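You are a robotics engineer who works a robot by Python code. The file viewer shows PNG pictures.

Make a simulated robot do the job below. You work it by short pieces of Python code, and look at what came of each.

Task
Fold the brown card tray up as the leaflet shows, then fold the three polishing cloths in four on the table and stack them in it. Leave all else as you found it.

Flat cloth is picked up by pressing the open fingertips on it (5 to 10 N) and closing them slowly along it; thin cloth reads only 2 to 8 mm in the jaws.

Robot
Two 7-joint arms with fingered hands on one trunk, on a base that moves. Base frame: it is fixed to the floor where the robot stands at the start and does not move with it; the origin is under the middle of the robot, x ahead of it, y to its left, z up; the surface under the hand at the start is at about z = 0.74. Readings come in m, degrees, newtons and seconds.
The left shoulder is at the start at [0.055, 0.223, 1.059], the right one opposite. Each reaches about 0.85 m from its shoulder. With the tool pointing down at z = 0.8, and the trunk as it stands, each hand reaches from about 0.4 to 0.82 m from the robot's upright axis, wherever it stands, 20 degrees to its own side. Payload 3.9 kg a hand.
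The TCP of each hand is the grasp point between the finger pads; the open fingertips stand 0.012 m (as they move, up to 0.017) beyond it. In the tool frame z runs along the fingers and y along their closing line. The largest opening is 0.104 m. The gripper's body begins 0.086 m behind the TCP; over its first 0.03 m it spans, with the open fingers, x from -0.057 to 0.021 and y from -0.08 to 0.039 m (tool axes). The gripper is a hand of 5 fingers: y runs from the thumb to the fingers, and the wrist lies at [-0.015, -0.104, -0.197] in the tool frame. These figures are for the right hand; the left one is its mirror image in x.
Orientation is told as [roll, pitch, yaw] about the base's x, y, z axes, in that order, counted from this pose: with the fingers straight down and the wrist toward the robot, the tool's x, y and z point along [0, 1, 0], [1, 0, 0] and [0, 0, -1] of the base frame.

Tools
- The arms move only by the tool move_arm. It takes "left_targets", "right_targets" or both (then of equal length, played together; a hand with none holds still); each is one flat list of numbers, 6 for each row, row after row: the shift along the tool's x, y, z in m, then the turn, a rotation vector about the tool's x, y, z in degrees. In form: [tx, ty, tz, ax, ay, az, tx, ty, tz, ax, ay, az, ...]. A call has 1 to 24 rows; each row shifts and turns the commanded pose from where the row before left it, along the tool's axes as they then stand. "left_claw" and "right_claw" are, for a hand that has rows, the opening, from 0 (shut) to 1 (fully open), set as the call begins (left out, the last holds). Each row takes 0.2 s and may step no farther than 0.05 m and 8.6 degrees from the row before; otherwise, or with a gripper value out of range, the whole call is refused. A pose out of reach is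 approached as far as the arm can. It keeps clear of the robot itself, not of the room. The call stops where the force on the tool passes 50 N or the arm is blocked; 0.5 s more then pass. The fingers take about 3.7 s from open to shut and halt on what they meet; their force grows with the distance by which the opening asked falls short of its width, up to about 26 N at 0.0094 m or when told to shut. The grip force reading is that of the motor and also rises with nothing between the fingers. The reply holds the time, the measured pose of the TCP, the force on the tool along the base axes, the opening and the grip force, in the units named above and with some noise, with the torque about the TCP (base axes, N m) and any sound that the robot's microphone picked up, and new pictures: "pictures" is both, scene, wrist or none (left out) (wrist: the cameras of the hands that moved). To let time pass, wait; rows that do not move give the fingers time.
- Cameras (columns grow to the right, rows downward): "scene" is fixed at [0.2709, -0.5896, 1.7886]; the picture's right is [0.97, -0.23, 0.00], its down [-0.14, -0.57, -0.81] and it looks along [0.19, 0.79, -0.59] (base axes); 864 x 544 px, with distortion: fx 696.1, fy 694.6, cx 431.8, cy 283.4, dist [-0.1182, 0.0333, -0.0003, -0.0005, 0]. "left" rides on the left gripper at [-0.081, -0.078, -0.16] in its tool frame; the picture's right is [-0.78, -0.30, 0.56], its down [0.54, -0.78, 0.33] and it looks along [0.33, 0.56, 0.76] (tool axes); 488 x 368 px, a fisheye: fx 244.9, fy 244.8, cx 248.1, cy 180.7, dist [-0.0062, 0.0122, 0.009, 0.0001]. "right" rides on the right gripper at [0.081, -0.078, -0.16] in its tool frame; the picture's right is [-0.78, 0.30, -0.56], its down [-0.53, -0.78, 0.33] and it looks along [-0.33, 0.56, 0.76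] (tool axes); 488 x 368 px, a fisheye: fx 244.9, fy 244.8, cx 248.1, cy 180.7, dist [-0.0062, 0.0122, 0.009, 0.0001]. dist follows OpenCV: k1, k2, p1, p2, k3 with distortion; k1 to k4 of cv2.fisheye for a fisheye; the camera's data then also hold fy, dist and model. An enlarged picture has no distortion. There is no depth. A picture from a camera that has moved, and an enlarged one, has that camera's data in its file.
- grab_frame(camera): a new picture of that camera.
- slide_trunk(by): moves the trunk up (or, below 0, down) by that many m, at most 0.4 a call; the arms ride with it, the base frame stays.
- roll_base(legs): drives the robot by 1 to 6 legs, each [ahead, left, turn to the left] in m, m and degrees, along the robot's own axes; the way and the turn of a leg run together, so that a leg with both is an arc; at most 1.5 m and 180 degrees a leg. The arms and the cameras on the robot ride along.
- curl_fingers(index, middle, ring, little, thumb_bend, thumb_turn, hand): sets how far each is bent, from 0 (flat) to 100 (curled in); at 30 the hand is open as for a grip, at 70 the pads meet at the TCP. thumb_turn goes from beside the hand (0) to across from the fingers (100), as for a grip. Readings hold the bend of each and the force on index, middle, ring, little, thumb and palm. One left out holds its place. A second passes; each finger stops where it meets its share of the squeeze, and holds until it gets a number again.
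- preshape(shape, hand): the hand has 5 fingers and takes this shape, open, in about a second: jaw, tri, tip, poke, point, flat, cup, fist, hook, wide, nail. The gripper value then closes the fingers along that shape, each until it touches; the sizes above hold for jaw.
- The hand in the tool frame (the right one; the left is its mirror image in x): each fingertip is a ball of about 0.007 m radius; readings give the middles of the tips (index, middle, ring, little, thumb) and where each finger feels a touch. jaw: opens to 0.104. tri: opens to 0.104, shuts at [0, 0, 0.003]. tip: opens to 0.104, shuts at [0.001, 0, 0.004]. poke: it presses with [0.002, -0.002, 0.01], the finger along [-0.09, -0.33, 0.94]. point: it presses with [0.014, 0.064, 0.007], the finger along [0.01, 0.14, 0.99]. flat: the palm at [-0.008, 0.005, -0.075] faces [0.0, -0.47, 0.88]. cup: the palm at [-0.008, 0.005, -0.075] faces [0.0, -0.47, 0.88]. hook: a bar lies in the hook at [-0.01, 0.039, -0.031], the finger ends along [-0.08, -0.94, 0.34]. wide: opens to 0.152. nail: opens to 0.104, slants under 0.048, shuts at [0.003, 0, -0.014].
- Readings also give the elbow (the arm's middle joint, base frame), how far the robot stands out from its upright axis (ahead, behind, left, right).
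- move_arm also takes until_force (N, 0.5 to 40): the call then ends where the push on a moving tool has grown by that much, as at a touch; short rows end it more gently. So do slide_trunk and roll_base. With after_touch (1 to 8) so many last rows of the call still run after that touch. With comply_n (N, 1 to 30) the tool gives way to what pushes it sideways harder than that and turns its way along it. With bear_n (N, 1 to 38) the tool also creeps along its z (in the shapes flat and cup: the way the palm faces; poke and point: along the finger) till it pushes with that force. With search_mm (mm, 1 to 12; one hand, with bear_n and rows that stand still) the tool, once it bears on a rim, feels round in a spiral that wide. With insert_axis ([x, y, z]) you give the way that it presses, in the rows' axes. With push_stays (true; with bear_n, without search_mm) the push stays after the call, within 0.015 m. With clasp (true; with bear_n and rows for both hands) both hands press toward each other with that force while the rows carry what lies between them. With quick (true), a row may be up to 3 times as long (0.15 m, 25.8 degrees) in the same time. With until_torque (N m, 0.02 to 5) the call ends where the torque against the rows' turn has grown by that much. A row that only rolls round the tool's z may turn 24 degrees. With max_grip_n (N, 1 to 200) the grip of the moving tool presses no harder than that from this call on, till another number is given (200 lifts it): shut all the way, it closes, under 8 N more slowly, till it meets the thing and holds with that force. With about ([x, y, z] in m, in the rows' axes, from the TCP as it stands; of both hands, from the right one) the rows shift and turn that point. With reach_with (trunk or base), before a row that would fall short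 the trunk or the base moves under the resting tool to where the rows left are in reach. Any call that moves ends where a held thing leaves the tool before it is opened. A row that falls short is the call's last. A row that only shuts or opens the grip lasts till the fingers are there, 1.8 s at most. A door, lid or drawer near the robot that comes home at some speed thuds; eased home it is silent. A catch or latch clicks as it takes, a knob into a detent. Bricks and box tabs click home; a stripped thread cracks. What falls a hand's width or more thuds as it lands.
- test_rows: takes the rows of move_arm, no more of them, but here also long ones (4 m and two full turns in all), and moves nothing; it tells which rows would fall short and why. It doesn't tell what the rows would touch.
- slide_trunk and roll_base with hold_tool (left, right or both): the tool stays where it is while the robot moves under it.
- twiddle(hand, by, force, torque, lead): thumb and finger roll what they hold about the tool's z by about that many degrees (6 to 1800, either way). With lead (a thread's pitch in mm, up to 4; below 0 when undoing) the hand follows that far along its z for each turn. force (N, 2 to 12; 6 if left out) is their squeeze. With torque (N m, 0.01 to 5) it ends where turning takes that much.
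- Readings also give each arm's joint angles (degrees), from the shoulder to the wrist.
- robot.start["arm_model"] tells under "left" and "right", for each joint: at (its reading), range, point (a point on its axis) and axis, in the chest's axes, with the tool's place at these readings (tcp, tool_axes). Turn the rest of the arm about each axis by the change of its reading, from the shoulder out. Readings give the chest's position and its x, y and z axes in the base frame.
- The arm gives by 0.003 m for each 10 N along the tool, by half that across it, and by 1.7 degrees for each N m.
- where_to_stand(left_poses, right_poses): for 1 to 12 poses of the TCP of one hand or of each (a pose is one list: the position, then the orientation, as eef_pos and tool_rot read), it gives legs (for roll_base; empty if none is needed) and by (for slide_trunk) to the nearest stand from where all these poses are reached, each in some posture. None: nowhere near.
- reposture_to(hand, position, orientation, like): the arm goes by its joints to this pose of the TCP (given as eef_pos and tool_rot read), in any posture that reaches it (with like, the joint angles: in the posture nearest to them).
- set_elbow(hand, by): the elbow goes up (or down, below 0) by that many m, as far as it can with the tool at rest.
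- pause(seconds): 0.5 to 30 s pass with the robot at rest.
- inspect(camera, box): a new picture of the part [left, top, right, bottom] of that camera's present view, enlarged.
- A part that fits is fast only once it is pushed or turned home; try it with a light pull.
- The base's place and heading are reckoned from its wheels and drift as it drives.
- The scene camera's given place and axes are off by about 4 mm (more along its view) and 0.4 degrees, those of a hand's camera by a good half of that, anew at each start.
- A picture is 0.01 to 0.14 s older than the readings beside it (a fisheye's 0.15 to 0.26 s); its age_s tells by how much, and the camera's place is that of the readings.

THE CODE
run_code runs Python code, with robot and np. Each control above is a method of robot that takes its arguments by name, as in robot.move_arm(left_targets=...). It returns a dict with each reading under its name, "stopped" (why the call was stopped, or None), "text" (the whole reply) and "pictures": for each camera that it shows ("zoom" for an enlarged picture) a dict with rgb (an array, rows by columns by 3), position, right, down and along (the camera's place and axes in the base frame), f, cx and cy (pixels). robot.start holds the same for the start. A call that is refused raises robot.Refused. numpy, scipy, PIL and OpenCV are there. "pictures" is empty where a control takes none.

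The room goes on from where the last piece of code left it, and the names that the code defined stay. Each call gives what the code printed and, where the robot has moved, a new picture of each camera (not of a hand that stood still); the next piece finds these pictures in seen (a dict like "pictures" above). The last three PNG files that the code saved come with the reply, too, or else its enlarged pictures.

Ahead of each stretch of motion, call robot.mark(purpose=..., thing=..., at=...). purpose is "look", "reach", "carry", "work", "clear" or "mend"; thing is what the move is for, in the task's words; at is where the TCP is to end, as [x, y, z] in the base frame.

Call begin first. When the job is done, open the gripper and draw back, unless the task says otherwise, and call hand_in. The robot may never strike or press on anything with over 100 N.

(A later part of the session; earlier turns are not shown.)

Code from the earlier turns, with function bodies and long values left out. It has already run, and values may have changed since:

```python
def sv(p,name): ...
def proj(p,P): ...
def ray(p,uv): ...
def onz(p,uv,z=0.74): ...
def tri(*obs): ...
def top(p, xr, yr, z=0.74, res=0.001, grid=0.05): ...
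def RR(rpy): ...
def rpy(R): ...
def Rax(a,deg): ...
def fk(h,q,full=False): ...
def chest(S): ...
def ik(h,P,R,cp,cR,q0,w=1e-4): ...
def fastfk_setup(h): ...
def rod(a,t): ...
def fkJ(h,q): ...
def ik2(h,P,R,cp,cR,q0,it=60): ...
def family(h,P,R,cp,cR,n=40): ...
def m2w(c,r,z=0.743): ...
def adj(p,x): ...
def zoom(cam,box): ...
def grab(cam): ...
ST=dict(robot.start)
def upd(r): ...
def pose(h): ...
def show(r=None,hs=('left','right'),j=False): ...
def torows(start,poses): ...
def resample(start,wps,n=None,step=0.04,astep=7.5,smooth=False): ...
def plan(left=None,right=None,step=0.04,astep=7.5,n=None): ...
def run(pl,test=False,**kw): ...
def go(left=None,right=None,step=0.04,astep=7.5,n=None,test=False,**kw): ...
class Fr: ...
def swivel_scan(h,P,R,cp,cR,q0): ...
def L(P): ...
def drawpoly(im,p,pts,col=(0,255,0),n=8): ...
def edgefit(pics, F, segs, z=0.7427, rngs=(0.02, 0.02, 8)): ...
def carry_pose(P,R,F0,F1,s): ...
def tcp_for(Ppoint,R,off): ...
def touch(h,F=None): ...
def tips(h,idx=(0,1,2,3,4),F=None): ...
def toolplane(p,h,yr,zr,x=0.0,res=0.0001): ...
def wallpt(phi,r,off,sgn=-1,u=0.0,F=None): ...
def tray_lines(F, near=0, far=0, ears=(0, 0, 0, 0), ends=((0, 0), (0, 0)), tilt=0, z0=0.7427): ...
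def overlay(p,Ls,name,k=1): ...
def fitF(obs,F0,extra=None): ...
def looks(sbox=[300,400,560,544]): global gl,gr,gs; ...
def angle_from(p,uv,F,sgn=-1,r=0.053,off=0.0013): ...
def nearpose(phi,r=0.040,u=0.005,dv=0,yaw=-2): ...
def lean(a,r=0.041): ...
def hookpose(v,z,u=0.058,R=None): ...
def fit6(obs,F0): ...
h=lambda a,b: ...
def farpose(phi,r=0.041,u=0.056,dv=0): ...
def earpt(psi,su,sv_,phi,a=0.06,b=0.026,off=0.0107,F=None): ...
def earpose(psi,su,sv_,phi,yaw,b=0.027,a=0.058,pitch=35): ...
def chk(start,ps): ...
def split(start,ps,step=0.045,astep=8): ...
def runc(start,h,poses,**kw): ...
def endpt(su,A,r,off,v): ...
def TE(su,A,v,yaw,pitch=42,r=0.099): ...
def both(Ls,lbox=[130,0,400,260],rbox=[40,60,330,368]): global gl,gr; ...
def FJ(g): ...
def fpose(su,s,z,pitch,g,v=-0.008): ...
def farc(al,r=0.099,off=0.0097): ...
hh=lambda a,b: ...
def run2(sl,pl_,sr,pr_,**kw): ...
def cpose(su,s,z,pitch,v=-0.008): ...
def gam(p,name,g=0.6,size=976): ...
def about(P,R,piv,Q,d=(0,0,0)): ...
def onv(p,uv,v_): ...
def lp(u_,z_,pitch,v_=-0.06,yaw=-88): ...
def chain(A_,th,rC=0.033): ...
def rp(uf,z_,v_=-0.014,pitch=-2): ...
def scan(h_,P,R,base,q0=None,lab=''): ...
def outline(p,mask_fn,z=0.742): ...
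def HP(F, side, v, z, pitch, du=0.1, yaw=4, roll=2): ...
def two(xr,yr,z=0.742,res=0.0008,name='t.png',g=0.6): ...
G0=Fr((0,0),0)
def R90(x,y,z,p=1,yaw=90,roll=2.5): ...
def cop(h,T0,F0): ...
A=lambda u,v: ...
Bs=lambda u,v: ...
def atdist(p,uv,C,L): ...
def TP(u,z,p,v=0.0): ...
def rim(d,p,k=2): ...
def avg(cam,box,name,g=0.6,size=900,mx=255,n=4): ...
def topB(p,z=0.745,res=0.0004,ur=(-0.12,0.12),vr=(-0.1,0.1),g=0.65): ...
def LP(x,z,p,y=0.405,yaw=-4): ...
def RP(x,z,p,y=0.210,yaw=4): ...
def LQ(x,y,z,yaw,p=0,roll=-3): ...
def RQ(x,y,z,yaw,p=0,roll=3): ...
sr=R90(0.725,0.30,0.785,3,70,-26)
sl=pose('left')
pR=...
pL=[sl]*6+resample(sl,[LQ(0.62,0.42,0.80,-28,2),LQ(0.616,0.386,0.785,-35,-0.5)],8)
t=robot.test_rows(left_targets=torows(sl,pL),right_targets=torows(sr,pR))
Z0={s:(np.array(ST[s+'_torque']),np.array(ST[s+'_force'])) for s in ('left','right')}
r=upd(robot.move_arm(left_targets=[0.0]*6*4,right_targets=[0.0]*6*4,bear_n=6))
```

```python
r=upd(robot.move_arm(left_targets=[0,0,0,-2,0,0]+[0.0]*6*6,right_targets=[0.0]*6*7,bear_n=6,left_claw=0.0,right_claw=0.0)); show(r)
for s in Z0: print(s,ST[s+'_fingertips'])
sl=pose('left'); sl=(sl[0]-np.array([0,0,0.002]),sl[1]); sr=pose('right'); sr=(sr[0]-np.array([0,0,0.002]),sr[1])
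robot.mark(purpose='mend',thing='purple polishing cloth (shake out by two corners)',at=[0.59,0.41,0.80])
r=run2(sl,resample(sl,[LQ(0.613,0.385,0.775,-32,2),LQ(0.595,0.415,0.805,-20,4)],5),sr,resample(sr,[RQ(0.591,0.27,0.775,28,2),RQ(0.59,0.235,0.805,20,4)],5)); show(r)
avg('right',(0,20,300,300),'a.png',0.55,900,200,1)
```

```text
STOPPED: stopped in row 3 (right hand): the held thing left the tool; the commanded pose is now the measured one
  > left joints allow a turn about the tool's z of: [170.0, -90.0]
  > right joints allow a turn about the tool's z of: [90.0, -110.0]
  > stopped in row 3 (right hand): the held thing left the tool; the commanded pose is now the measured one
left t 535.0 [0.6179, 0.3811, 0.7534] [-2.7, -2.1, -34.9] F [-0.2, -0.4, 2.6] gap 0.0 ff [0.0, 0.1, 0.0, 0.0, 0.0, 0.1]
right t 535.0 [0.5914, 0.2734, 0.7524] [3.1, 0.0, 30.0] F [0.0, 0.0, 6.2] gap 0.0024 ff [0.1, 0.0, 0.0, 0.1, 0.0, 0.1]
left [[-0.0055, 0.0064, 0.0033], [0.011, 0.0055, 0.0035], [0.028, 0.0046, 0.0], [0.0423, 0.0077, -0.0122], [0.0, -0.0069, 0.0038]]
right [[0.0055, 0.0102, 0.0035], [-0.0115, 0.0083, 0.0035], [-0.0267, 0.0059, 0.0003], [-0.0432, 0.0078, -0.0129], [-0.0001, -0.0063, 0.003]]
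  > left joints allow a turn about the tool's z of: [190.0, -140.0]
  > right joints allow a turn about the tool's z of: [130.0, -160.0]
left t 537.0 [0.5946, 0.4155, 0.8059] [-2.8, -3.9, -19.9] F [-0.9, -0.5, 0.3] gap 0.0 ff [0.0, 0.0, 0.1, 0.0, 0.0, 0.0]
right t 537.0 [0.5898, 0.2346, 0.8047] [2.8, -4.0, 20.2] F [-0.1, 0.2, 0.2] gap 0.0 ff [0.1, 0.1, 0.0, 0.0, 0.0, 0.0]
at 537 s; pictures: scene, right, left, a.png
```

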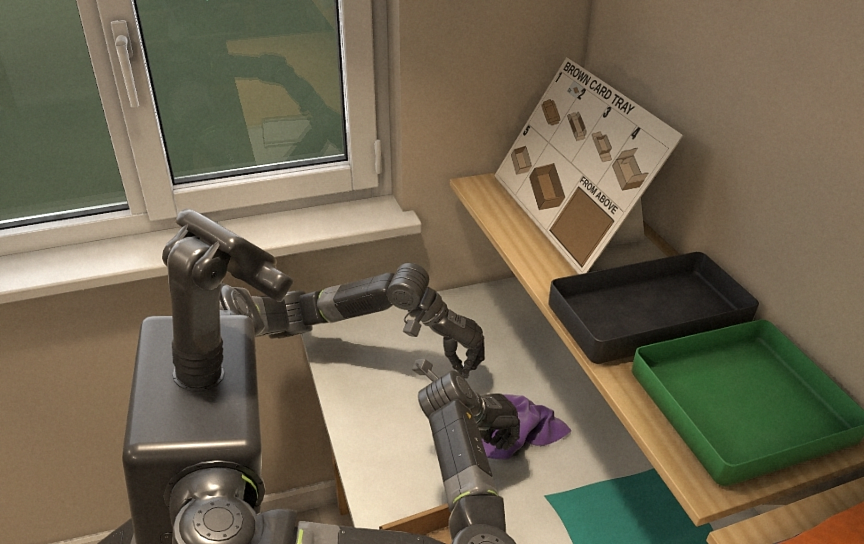

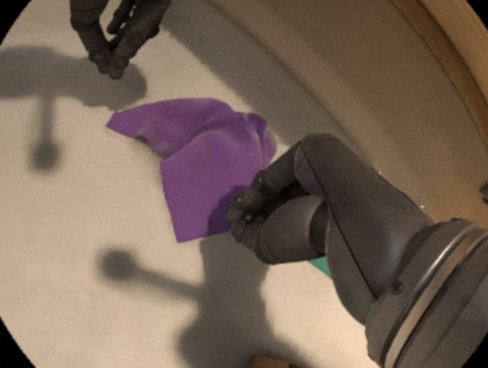

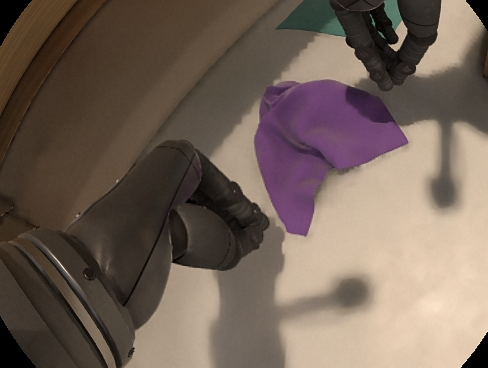

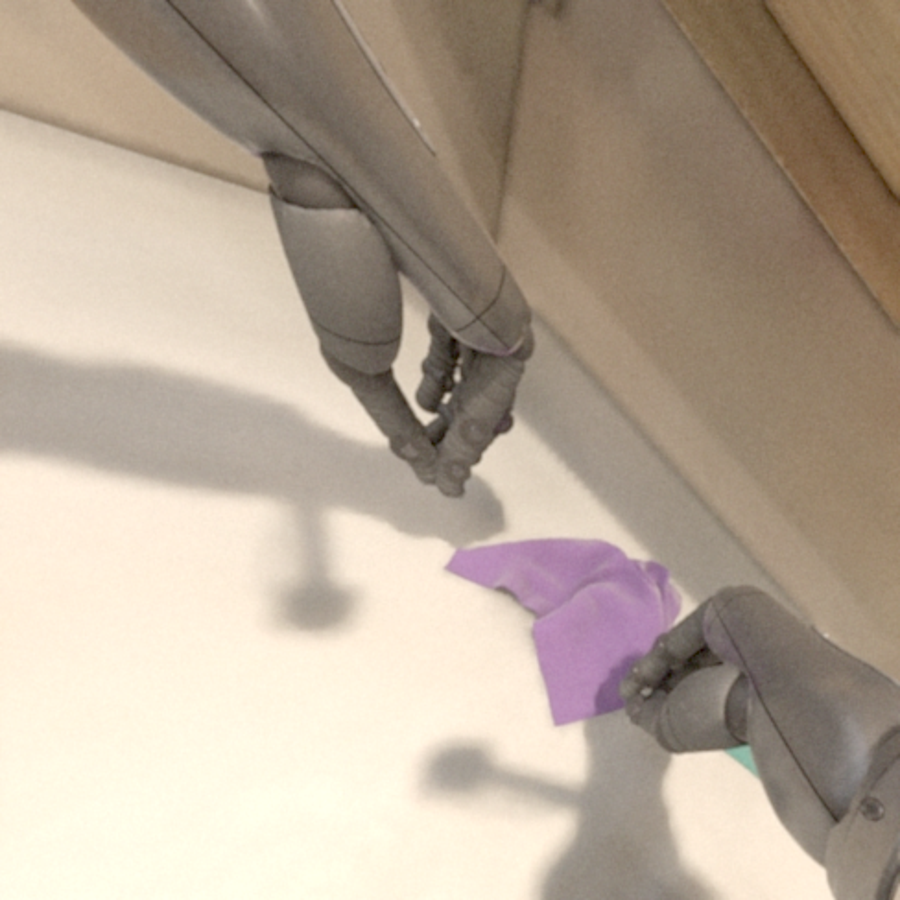

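```python
two((0.52,0.80),(0.18,0.45),res=0.0005)
avg('left',(250,130,370,250),'a.png',0.5,800,200,2)
```

```text
at 537 s; pictures: t.png, a.png
```

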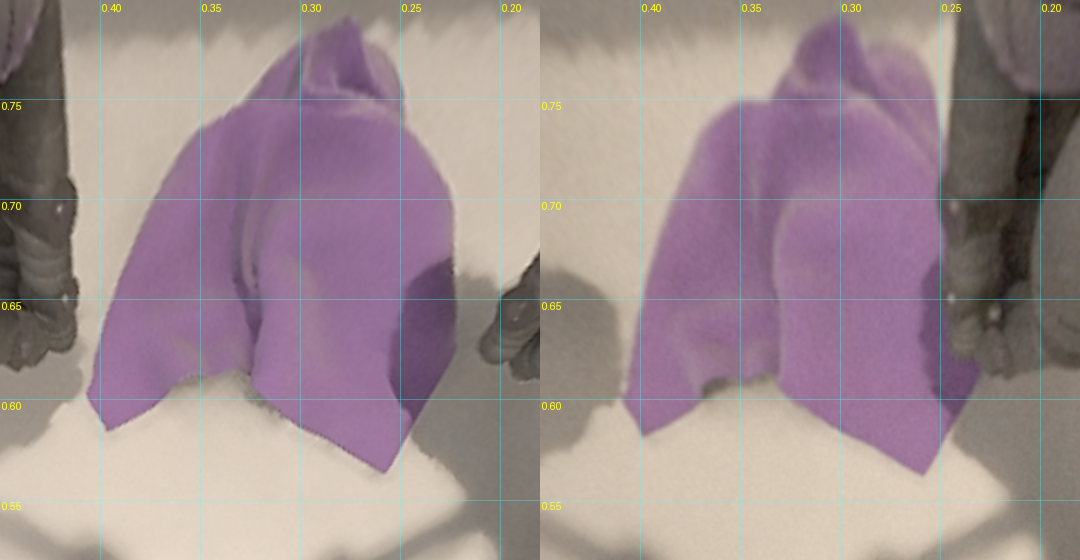

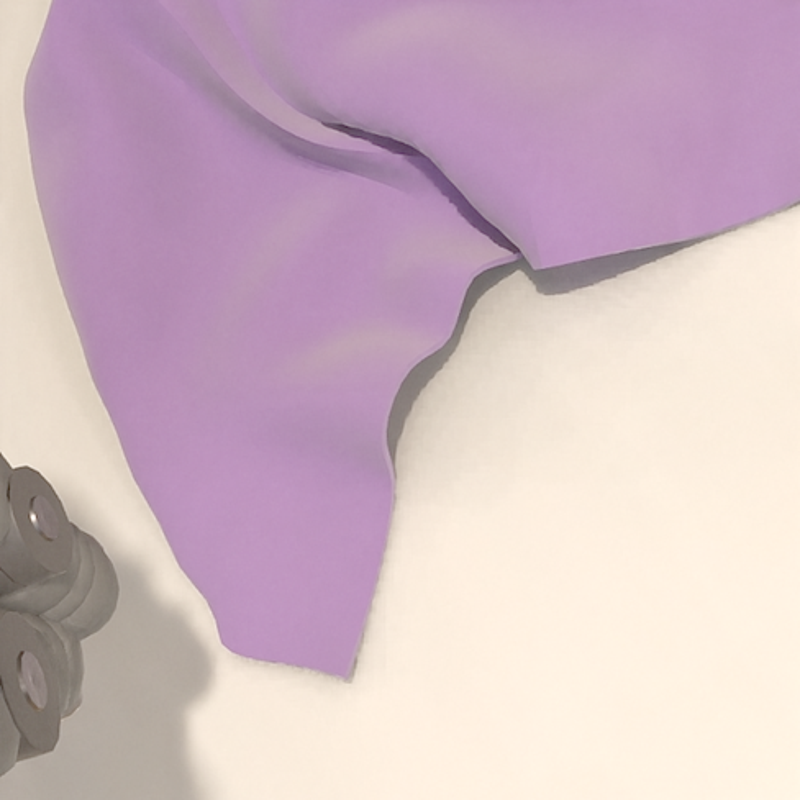

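```python
robot.mark(purpose='mend',thing='purple polishing cloth (take it by two corners)',at=[0.622,0.376,0.753])
sl=pose('left'); sr=pose('right')
pL=resample(sl,[LQ(0.618,0.382,0.79,-33,1),LQ(0.622,0.376,0.775,-35,0.8)],7)+resample(LQ(0.622,0.376,0.775,-35,0.8),[LQ(0.622,0.376,0.758,-35,0.8)],2)
r=run2(sl,pL,sr,[sr],left_claw=0.44,right_claw=0.44)
T0=np.array(ST['left_torque']); F0=np.array(ST['left_force'])
r=upd(robot.move_arm(left_targets=[0.0]*6*4,bear_n=7)); show(r)
print(cop('left',T0,F0),ST['left_fingertips'])
two((0.52,0.70),(0.22,0.45),res=0.0005)
```

```text
> left joints allow a turn about the tool's z of: [160.0, -160.0]
left t 540.7 [0.6223, 0.3752, 0.7527] [-2.9, -1.2, -35.2] F [-0.3, -0.3, 5.2] gap 0.0466 ff [0.0, 0.0, 0.1, 0.0, 0.0, 0.0]
right t 540.7 [0.5895, 0.2345, 0.8045] [2.8, -4.0, 20.2] F [-0.1, 0.3, 0.4] gap 0.0454 ff [0.0, 0.0, 0.0, 0.0, 0.0, 0.1]
(np.float64(5.3), 'cop x,y', array([ 0.0071, -0.0096])) [[-0.0056, 0.0293, 0.0046], [0.0102, 0.0296, 0.0038], [0.0274, 0.0304, 0.0], [0.0423, 0.0317, -0.0116], [-0.0005, -0.0313, 0.0029]]
at 541 s; pictures: scene, right, left, t.png
```

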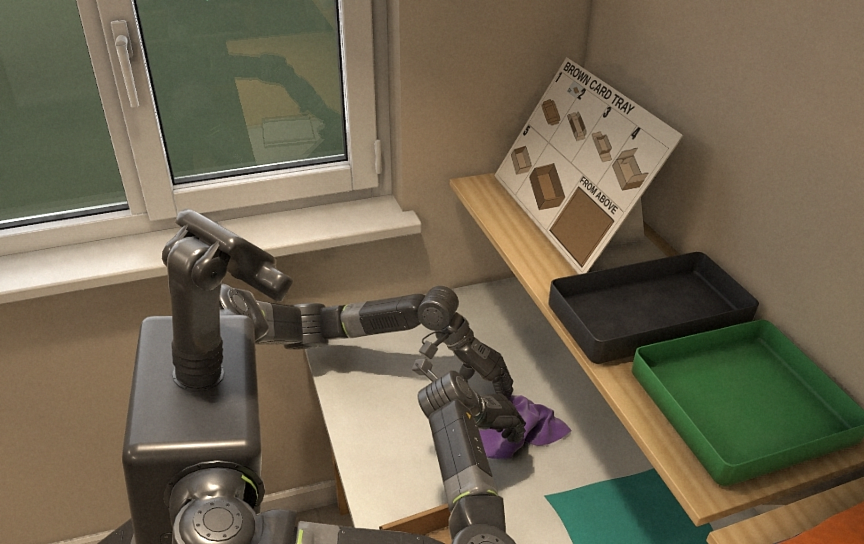

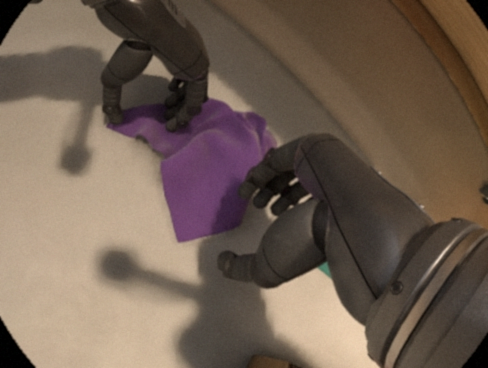

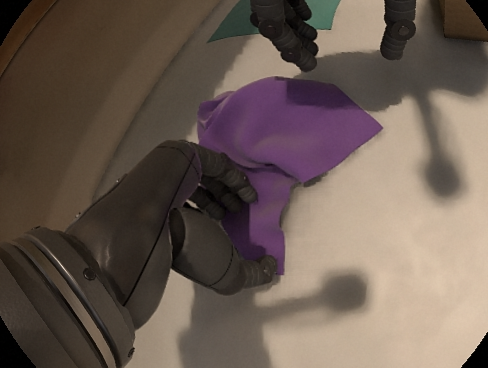

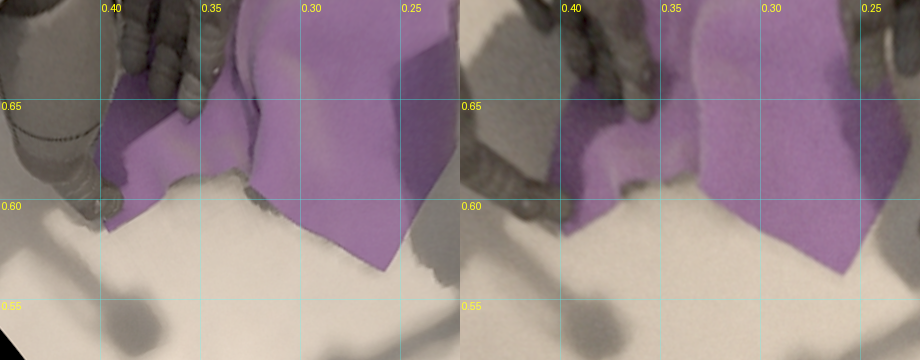

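```python
r=upd(robot.move_arm(left_targets=[0,0,0,0.3,0,0]+[0.0]*6*9,bear_n=7,left_claw=0.0)); show(r,('left',)); print(ST['left_fingertips'])
avg('right',(80,50,260,200),'a.png',0.55,800,200,1)
if not r['stopped']:
    sl=pose('left'); sl=(sl[0]-np.array([0,0,0.002]),sl[1])
    r=runc(sl,'left',resample(sl,[LQ(0.618,0.385,0.775,-32,2),LQ(0.60,0.45,0.795,-15,3)],6)); show(r,('left',))
    avg('right',(0,20,300,300),'b.png',0.55,900,200,1); two((0.52,0.80),(0.18,0.50),res=0.0006)
```

```text
> left joints allow a turn about the tool's z of: [160.0, -90.0]
left t 543.3 [0.6225, 0.375, 0.7529] [-3.0, -0.8, -35.2] F [-1.6, 0.1, 7.8] gap 0.0 ff [0.1, 0.0, 0.0, 0.0, 0.1, 0.0]
[[-0.0066, 0.0024, 0.0038], [0.011, 0.0018, 0.0027], [0.0274, -0.0003, 0.0004], [0.0414, 0.0016, -0.0121], [0.0018, -0.0122, 0.0049]]
  > left joints allow a turn about the tool's z of: [190.0, -70.0]
left t 545.3 [0.5992, 0.4504, 0.7935] [-3.2, -2.7, -14.8] F [-0.7, -0.6, 0.5] gap 0.0 ff [0.1, 0.0, 0.0, 0.0, 0.0, 0.0]
at 546 s; pictures: scene, left, a.png, b.png, t.png
```

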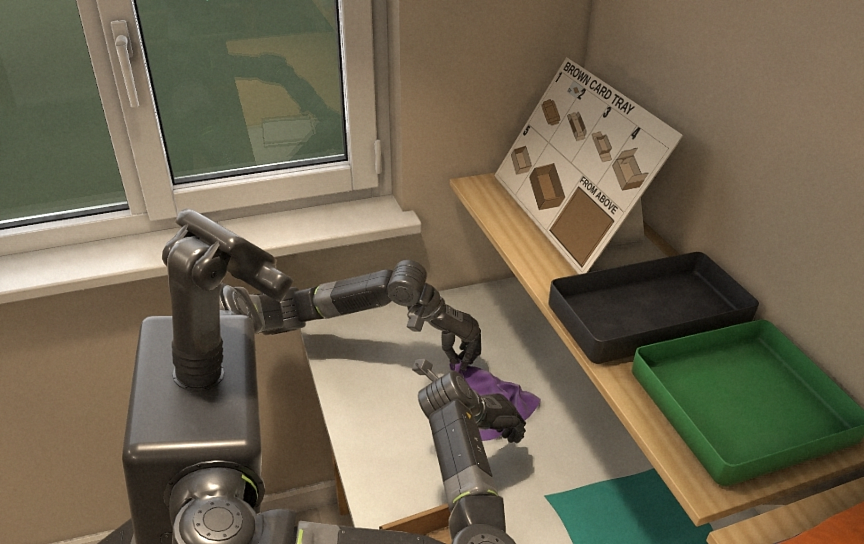

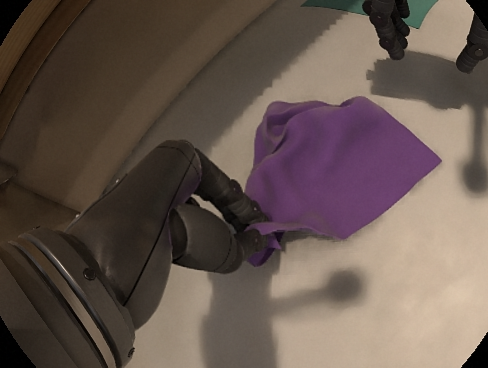

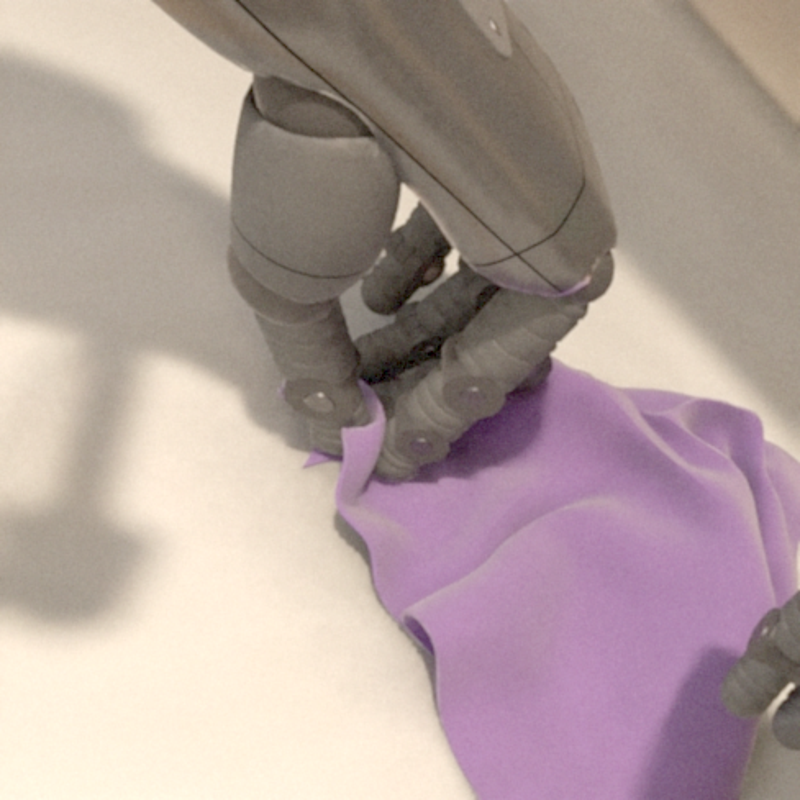

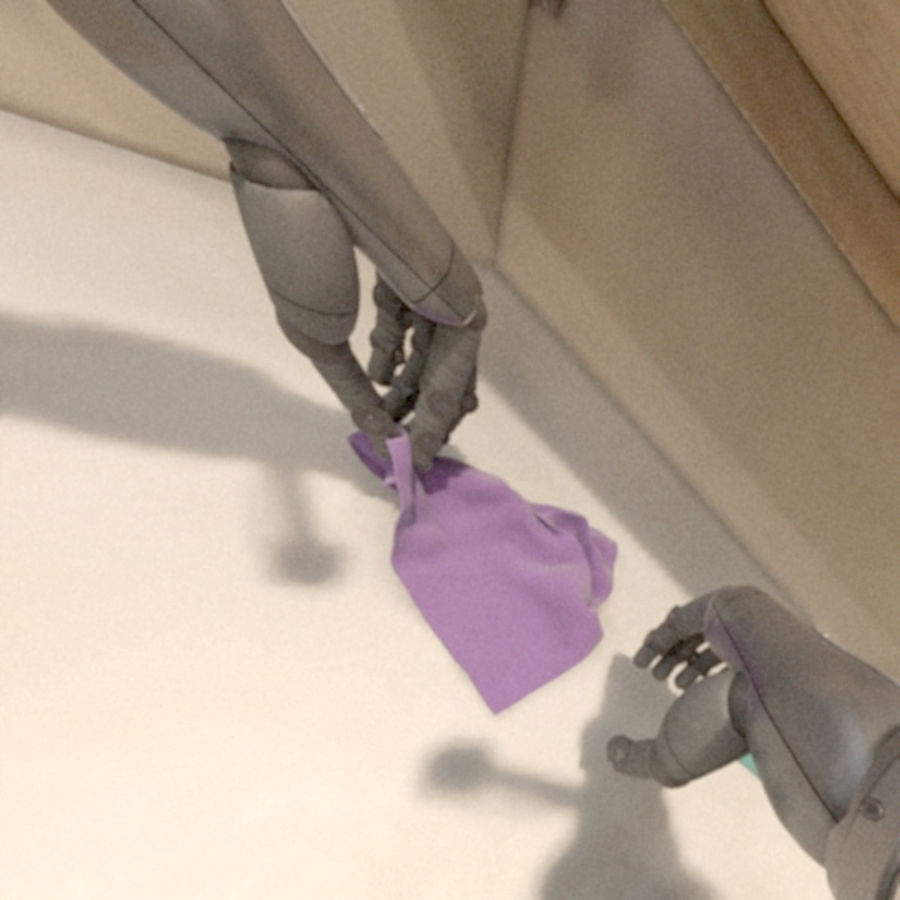

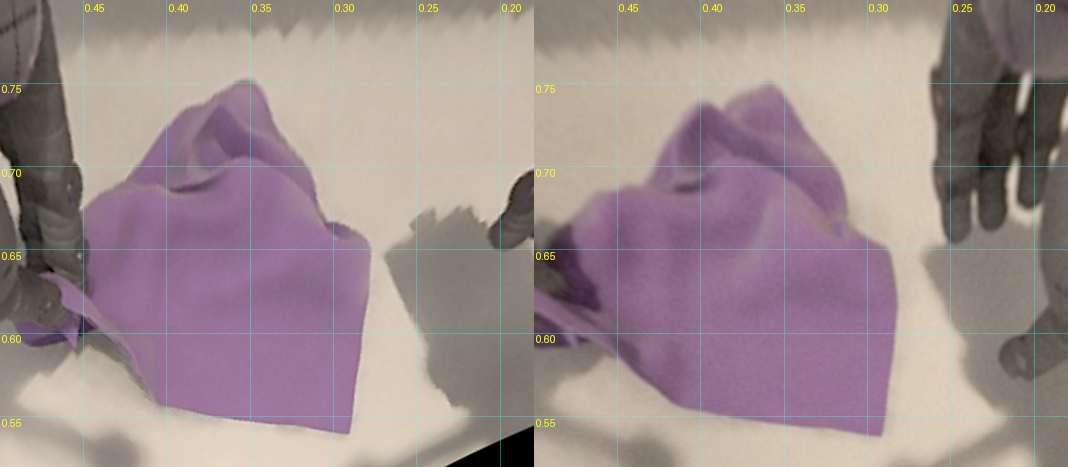

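```python
robot.mark(purpose='mend',thing='purple polishing cloth (take it by two corners)',at=[0.577,0.318,0.753])
r=go(right=[RQ(0.577,0.312,0.785,34,0.5),RQ(0.577,0.318,0.757,35,0.1,2.5)],n=6)
T0=np.array(ST['right_torque']); F0=np.array(ST['right_force'])
r=upd(robot.move_arm(right_targets=[0.0]*6*4,bear_n=7)); show(r)
print(cop('right',T0,F0),ST['right_fingertips'])
two((0.50,0.70),(0.25,0.48),res=0.0005)
```

```text
> right joints allow a turn about the tool's z of: [70.0, -100.0]
left t 548.5 [0.5993, 0.4497, 0.7932] [-3.1, -2.6, -14.9] F [-0.6, -0.5, 0.3] gap 0.0 ff [0.0, 0.0, 0.0, 0.0, 0.0, 0.1]
right t 548.5 [0.5772, 0.3185, 0.7524] [2.7, -0.4, 35.0] F [-0.5, -0.6, 7.1] gap 0.0473 ff [0.0, 0.0, 0.1, 0.0, 0.0, 0.0]
(np.float64(6.8), 'cop x,y', array([-0.01  ,  0.0094])) [[0.0061, 0.0299, 0.0043], [-0.0116, 0.0308, 0.0034], [-0.0268, 0.031, 0.0006], [-0.0422, 0.0317, -0.0114], [-0.0005, -0.0328, 0.0021]]
at 549 s; pictures: scene, right, t.png
```

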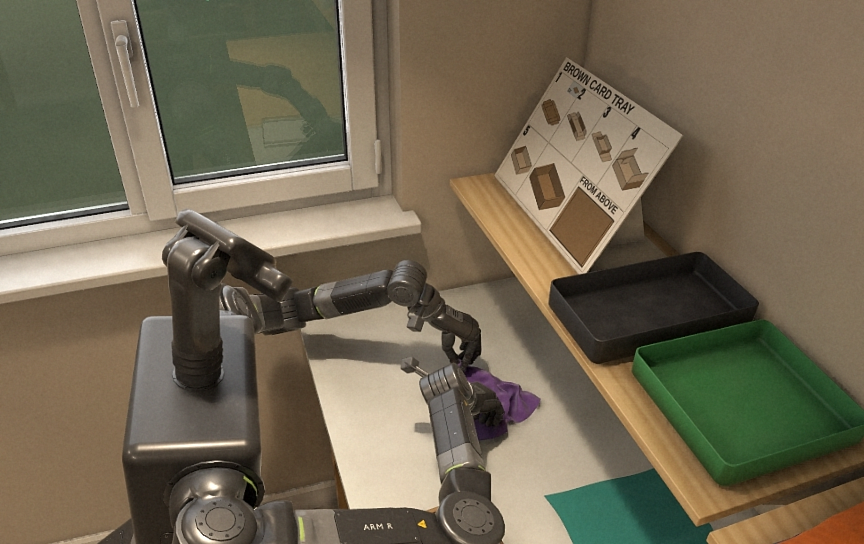

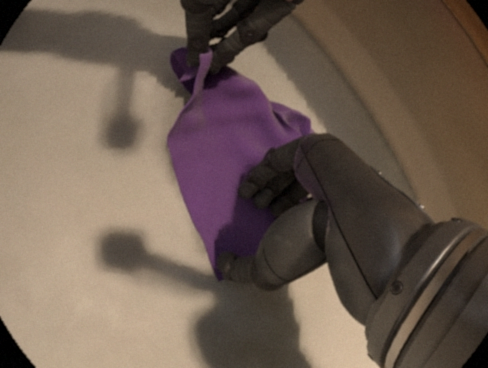

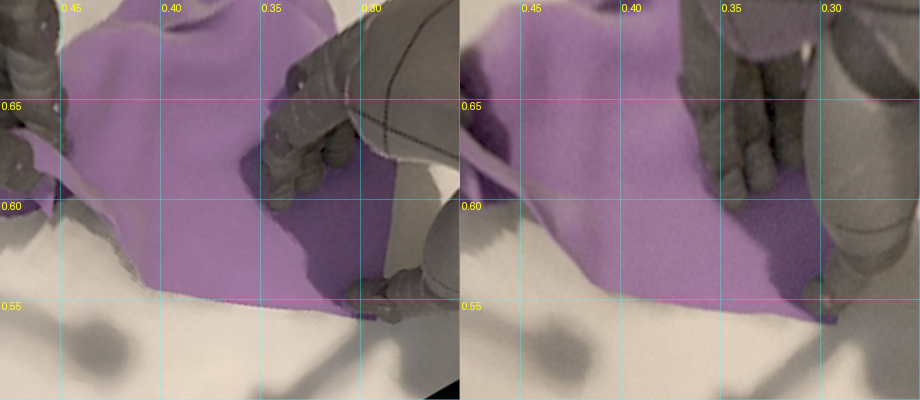

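```python
r=upd(robot.move_arm(right_targets=[0,0,0,-0.2,0,0]+[0.0]*6*9,bear_n=7,right_claw=0.0)); show(r,('right',)); print(ST['right_fingertips'])
avg('left',(330,90,488,250),'a.png',0.55,700,200,1)
if not r['stopped']:
    robot.mark(purpose='mend',thing='purple polishing cloth (hang it open)',at=[0.585,0.26,0.98])
    sr=pose('right'); sr=(sr[0]-np.array([0,0,0.002]),sr[1]); sl=LQ(0.60,0.45,0.795,-15,3)
    pR=resample(sr,[RQ(0.58,0.305,0.795,33,3),RQ(0.585,0.28,0.88,30,8),RQ(0.585,0.265,0.98,28,12)],10)
    pL=resample(sl,[LQ(0.595,0.44,0.81,-20,4),LQ(0.588,0.42,0.88,-26,8),LQ(0.585,0.405,0.98,-28,12)],10)
    t=robot.test_rows(left_targets=torows(sl,pL),right_targets=torows(sr,pR)); print(t['text'][:250])
    if 'every row' in t['text']:
        r=run2(sl,pL,sr,pR); show(r,j=True)
        avg('scene',(400,280,580,460),'b.png',0.6,1000,220,1)
```

```text
> right joints allow a turn about the tool's z of: [70.0, -100.0]
right t 551.1 [0.5764, 0.3185, 0.7529] [2.8, -0.2, 35.0] F [-1.2, -0.5, 7.1] gap 0.0 ff [0.1, 0.0, 0.1, 0.2, 0.1, 0.0]
[[0.0059, 0.0041, 0.0052], [-0.0113, 0.0037, 0.0036], [-0.027, 0.0001, 0.0002], [-0.0421, 0.0021, -0.0111], [0.0008, -0.0074, 0.0033]]
every row is in reach
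left fingertips at the last pose, as now bent (base frame): [[0.584, 0.397, 0.975], [0.592, 0.411, 0.976], [0.598, 0.428, 0.977], [0.605, 0.442, 0.988], [0.578, 0.408, 0.974]]
right fingertips at the last pose, as now bent (base
  > left joints allow a turn about the tool's z of: [180.0, -170.0]
  > right joints allow a turn about the tool's z of: [110.0, -150.0]
left t 553.7 [0.5853, 0.4045, 0.9786] [-3.1, -11.8, -28.0] F [-0.3, 0.0, 0.2] gap 0.0 ff [0.0, 0.0, 0.0, 0.1, 0.0, 0.0] q [56.7, 50.5, -12.6, 117.0, 70.9, -89.3, 13.0] el [0.309, 0.624, 0.93]
right t 553.7 [0.5836, 0.2643, 0.9792] [2.8, -12.1, 27.9] F [0.1, 0.4, 0.3] gap 0.0 ff [0.1, 0.1, 0.0, 0.0, 0.0, 0.0] q [99.4, 11.2, -73.7, 103.6, 51.6, -80.5, 63.1] el [0.461, -0.1179, 1.066]
at 555 s; pictures: scene, right, left, a.png, b.png
```

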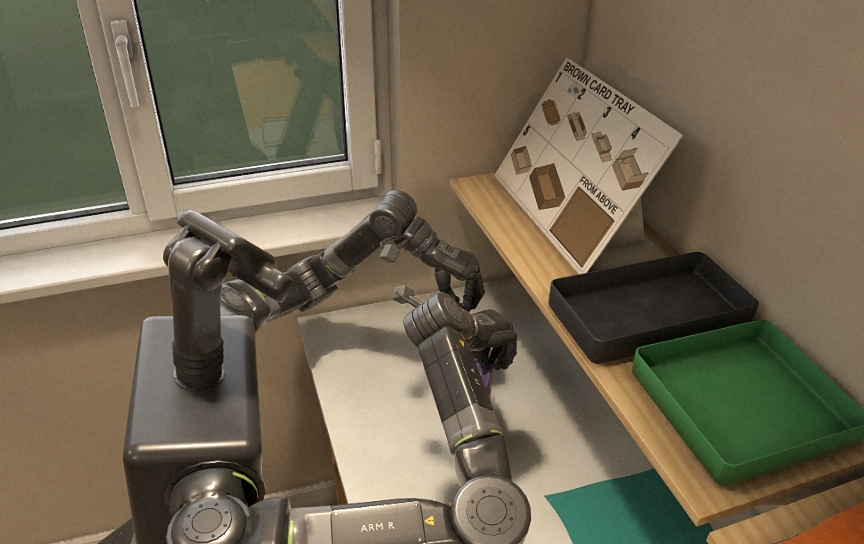

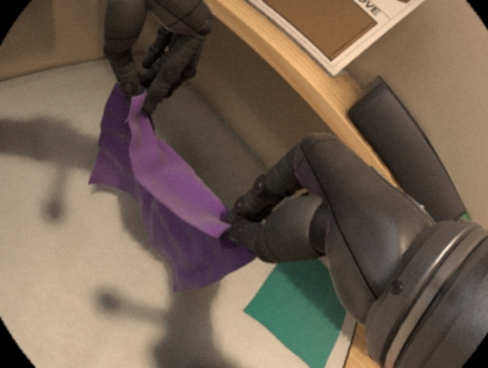

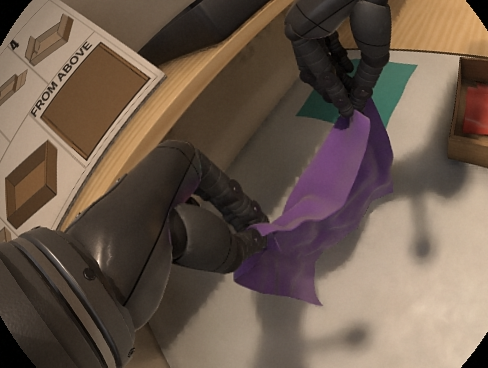

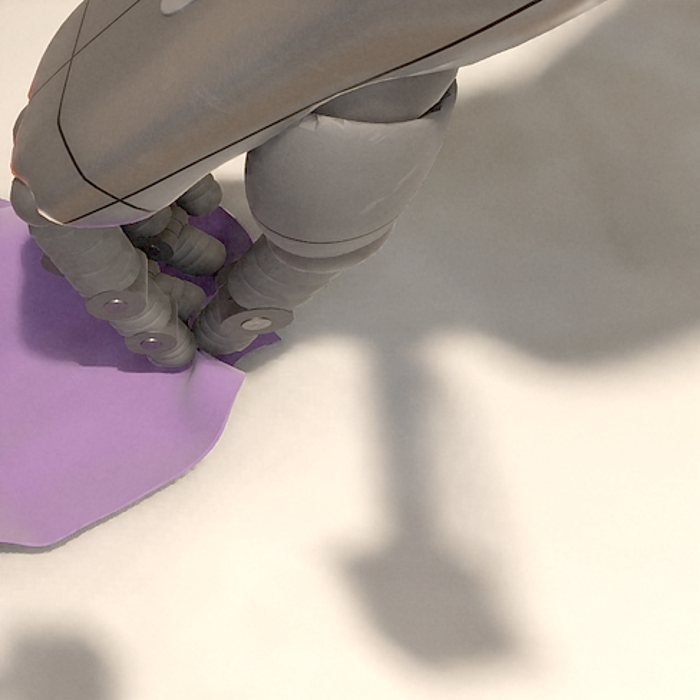

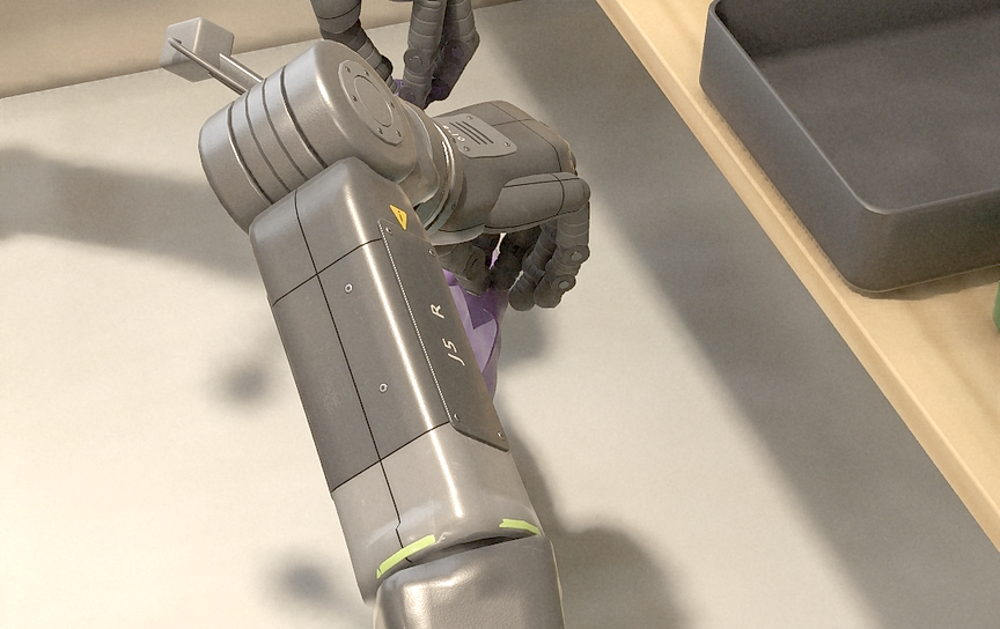

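```python
pl=grab('left'); pr=grab('right')
print(tri((pl,(321,305)),(pr,(89,183))), tri((pl,(393,192)),(pr,(174,291))))
avg('left',(215,80,420,320),'a.png',0.55,900,190,2); avg('right',(70,70,280,300),'b.png',0.55,900,190,3)
```

```text
(array([0.5614, 0.4418, 0.7892]), [np.float64(0.0013954928202486291), np.float64(0.0013954928202486725)]) (array([0.5814, 0.2416, 0.7684]), [np.float64(0.0001127594590958273), np.float64(0.00011275945909598858)])
at 558 s; pictures: a.png, b.png
```

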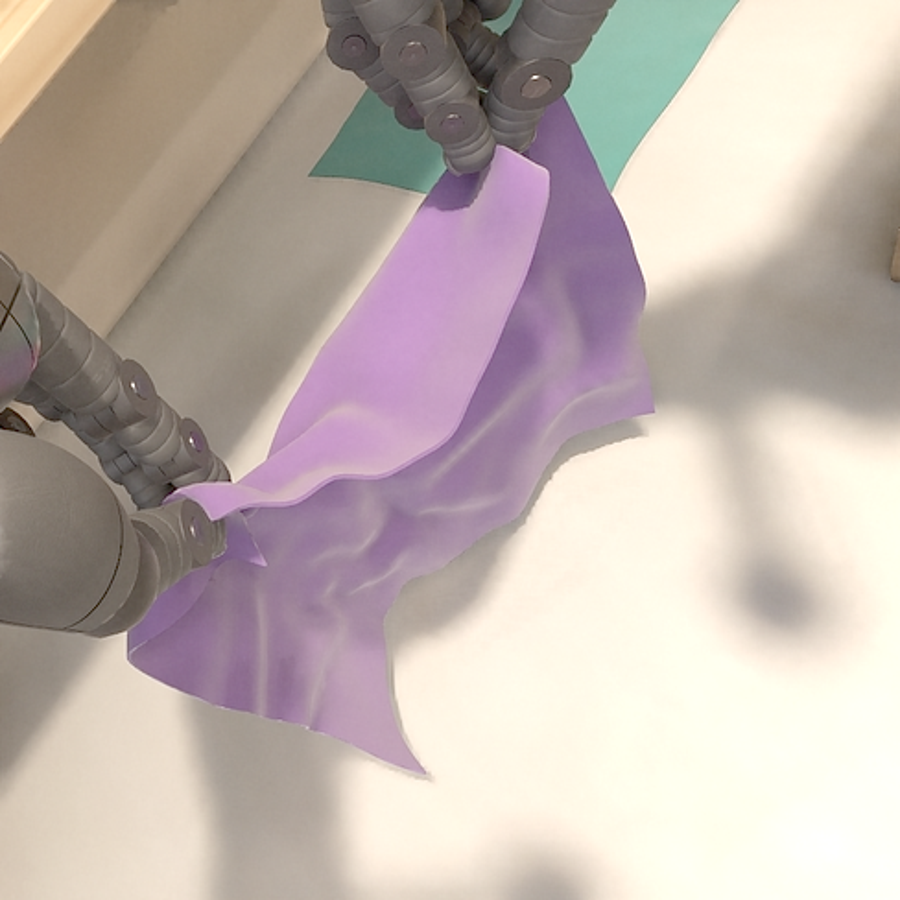

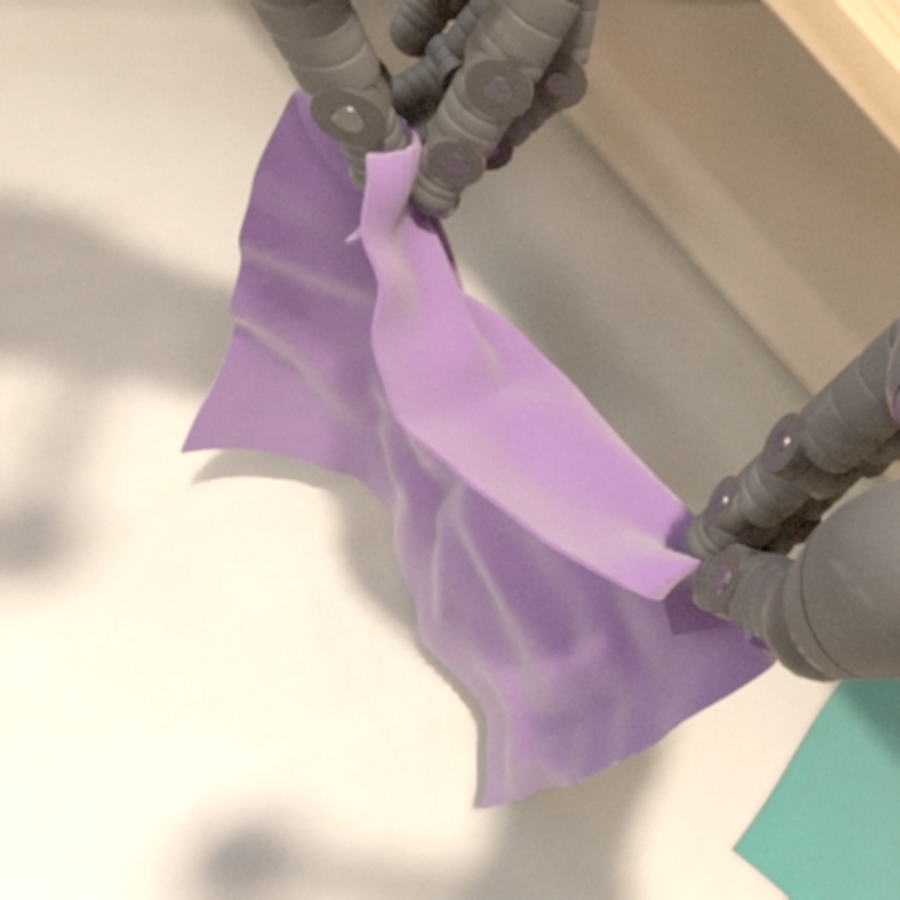

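```python
W=[(0.65,0.975,42,24),(0.635,0.955,38,24),(0.58,0.92,28,23),(0.525,0.865,15,22),(0.475,0.805,3,22),(0.447,0.772,-6,22),(0.436,0.766,-8,22)]
Lw=[LQ(x,0.413,z,-a,p) for x,z,p,a in W]; Rw=[RQ(x,0.253,z,a,p) for x,z,p,a in W]
t=go(left=Lw,right=Rw,n=22,test=True)
for P_,R_ in Lw[:3]: print([(P_+R_@np.array(o)).round(3) for o in ([0.058,0.04,-0.1],[0.05,0.045,-0.05],[0.05,0.02,-0.13])])
```

```text
22 rows; test: every row is in reach
left fingertips at the last pose, as now bent (base frame): [[0.434, 0.406, 0.762], [0.441, 0.421, 0.762], [0.446, 0.439, 0.765], [0.455, 0.452, 0.776], [0.427, 0.417, 0.764]]
right fingertips at the last pose, as now bent (base frame): [[0.437, 0.261, 0.761], [0.443, 0.247, 0.76], [0.446, 0.228, 0.764], [0.456, 0.215, 0.774], [0.432, 0.252, 0.763]]
[array([0.644, 0.485, 1.074]), array([0.673, 0.46 , 1.04 ]), array([0.609, 0.493, 1.083])]
[array([0.635, 0.482, 1.056]), array([0.662, 0.458, 1.02 ]), array([0.601, 0.49 , 1.068])]
[array([0.595, 0.475, 1.024]), array([0.617, 0.455, 0.983]), array([0.563, 0.482, 1.042])]
at 558 s; pictures: scene
```

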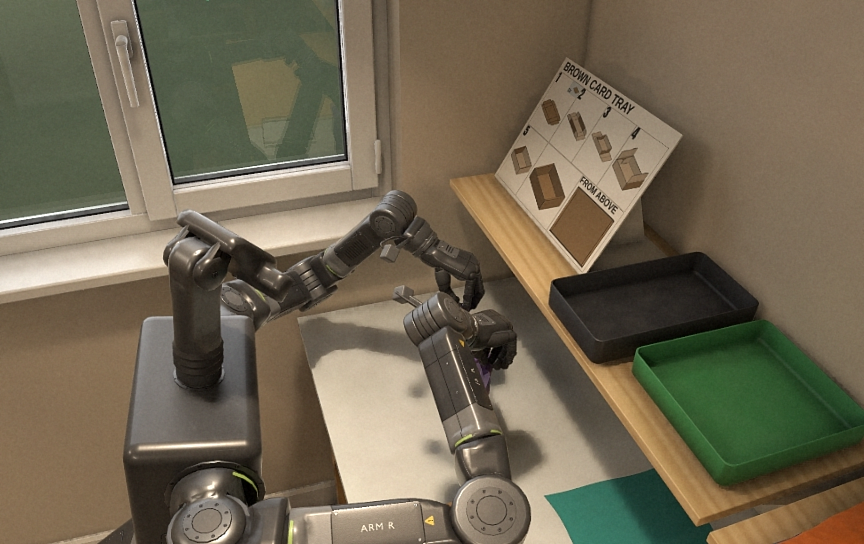

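```python
print(ST.keys() if hasattr(ST,'keys') else ST)
avg('scene',[300,60,760,400],'a.png')
```

```text
dict_keys(['stopped', 'text', 'time', 'left_eef_pos', 'left_tool_rot', 'left_force', 'left_torque', 'left_finger_gap', 'left_gripper_force', 'left_shape', 'left_bend', 'left_finger forces', 'left_fingertips', 'left_joint angles', 'left_elbow', 'right_eef_pos', 'right_tool_rot', 'right_force', 'right_torque', 'right_finger_gap', 'right_gripper_force', 'right_shape', 'right_bend', 'right_finger forces', 'right_fingertips', 'right_joint angles', 'right_elbow', 'trunk travel left (down, up)', 'robot x, y, heading', 'stands out', 'chest position', 'chest axes', 'pictures', 'arm_model', "left joints allow a turn about the tool's z of", "right joints allow a turn about the tool's z of", 'stopped in row 7 (left hand)', 'left_still pressing with', 'left_touch', 'stopped in row 4 (left hand)', 'left_mean force', 'right_mean force', 'stopped in row 8 (left hand)', 'stopped in row 5 (right hand)', 'right_touch', 'right_still pressing with', 'stopped in row 6 (right hand)', 'stopped in row 2 (left hand)', 'heard', 'stopped in row 3 (right hand)'])
at 558 s; pictures: a.png
```

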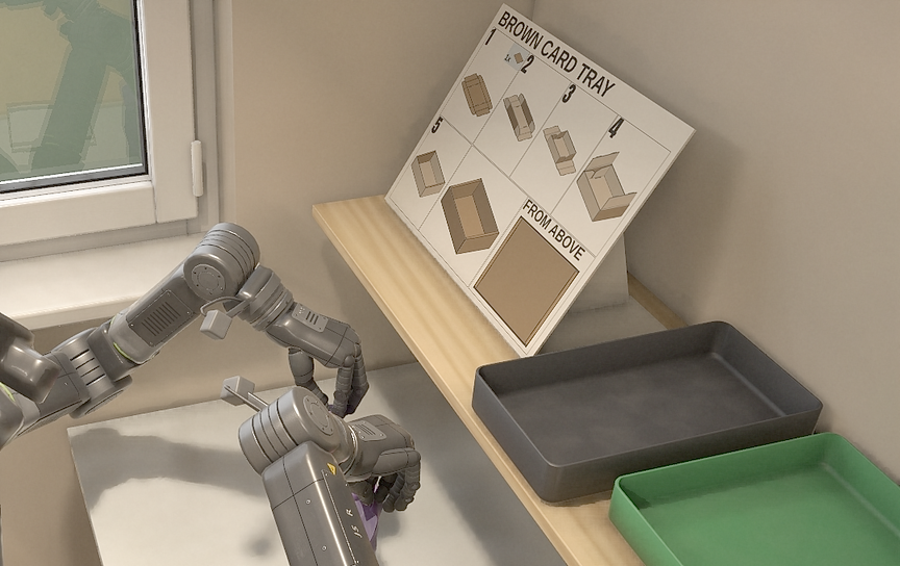

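```python
avg('scene',[300,230,700,544],'a.png')
avg('left',[0,0,488,368],'b.png')
avg('right',[0,0,488,368],'c.png')
show(j=True)
print(ST['left_fingertips'],ST['right_fingertips'])
```

```text
left t 553.7 [0.5853, 0.4045, 0.9786] [-3.1, -11.8, -28.0] F [-0.3, 0.0, 0.2] gap 0.0 ff [0.0, 0.0, 0.0, 0.1, 0.0, 0.0] q [56.7, 50.5, -12.6, 117.0, 70.9, -89.3, 13.0] el [0.309, 0.624, 0.93]
right t 553.7 [0.5836, 0.2643, 0.9792] [2.8, -12.1, 27.9] F [0.1, 0.4, 0.3] gap 0.0 ff [0.1, 0.1, 0.0, 0.0, 0.0, 0.0] q [99.4, 11.2, -73.7, 103.6, 51.6, -80.5, 63.1] el [0.461, -0.1179, 1.066]
[[-0.0069, 0.0019, 0.0043], [0.0089, 0.0032, 0.0028], [0.0274, -0.0003, 0.0004], [0.0414, 0.0016, -0.0121], [0.0001, -0.0094, 0.0023]] [[0.0066, 0.0026, 0.0042], [-0.0089, 0.0038, 0.0039], [-0.0266, -0.0004, 0.0003], [-0.0421, 0.0021, -0.0111], [-0.0004, -0.005, 0.0028]]
at 558 s; pictures: a.png, b.png, c.png
```

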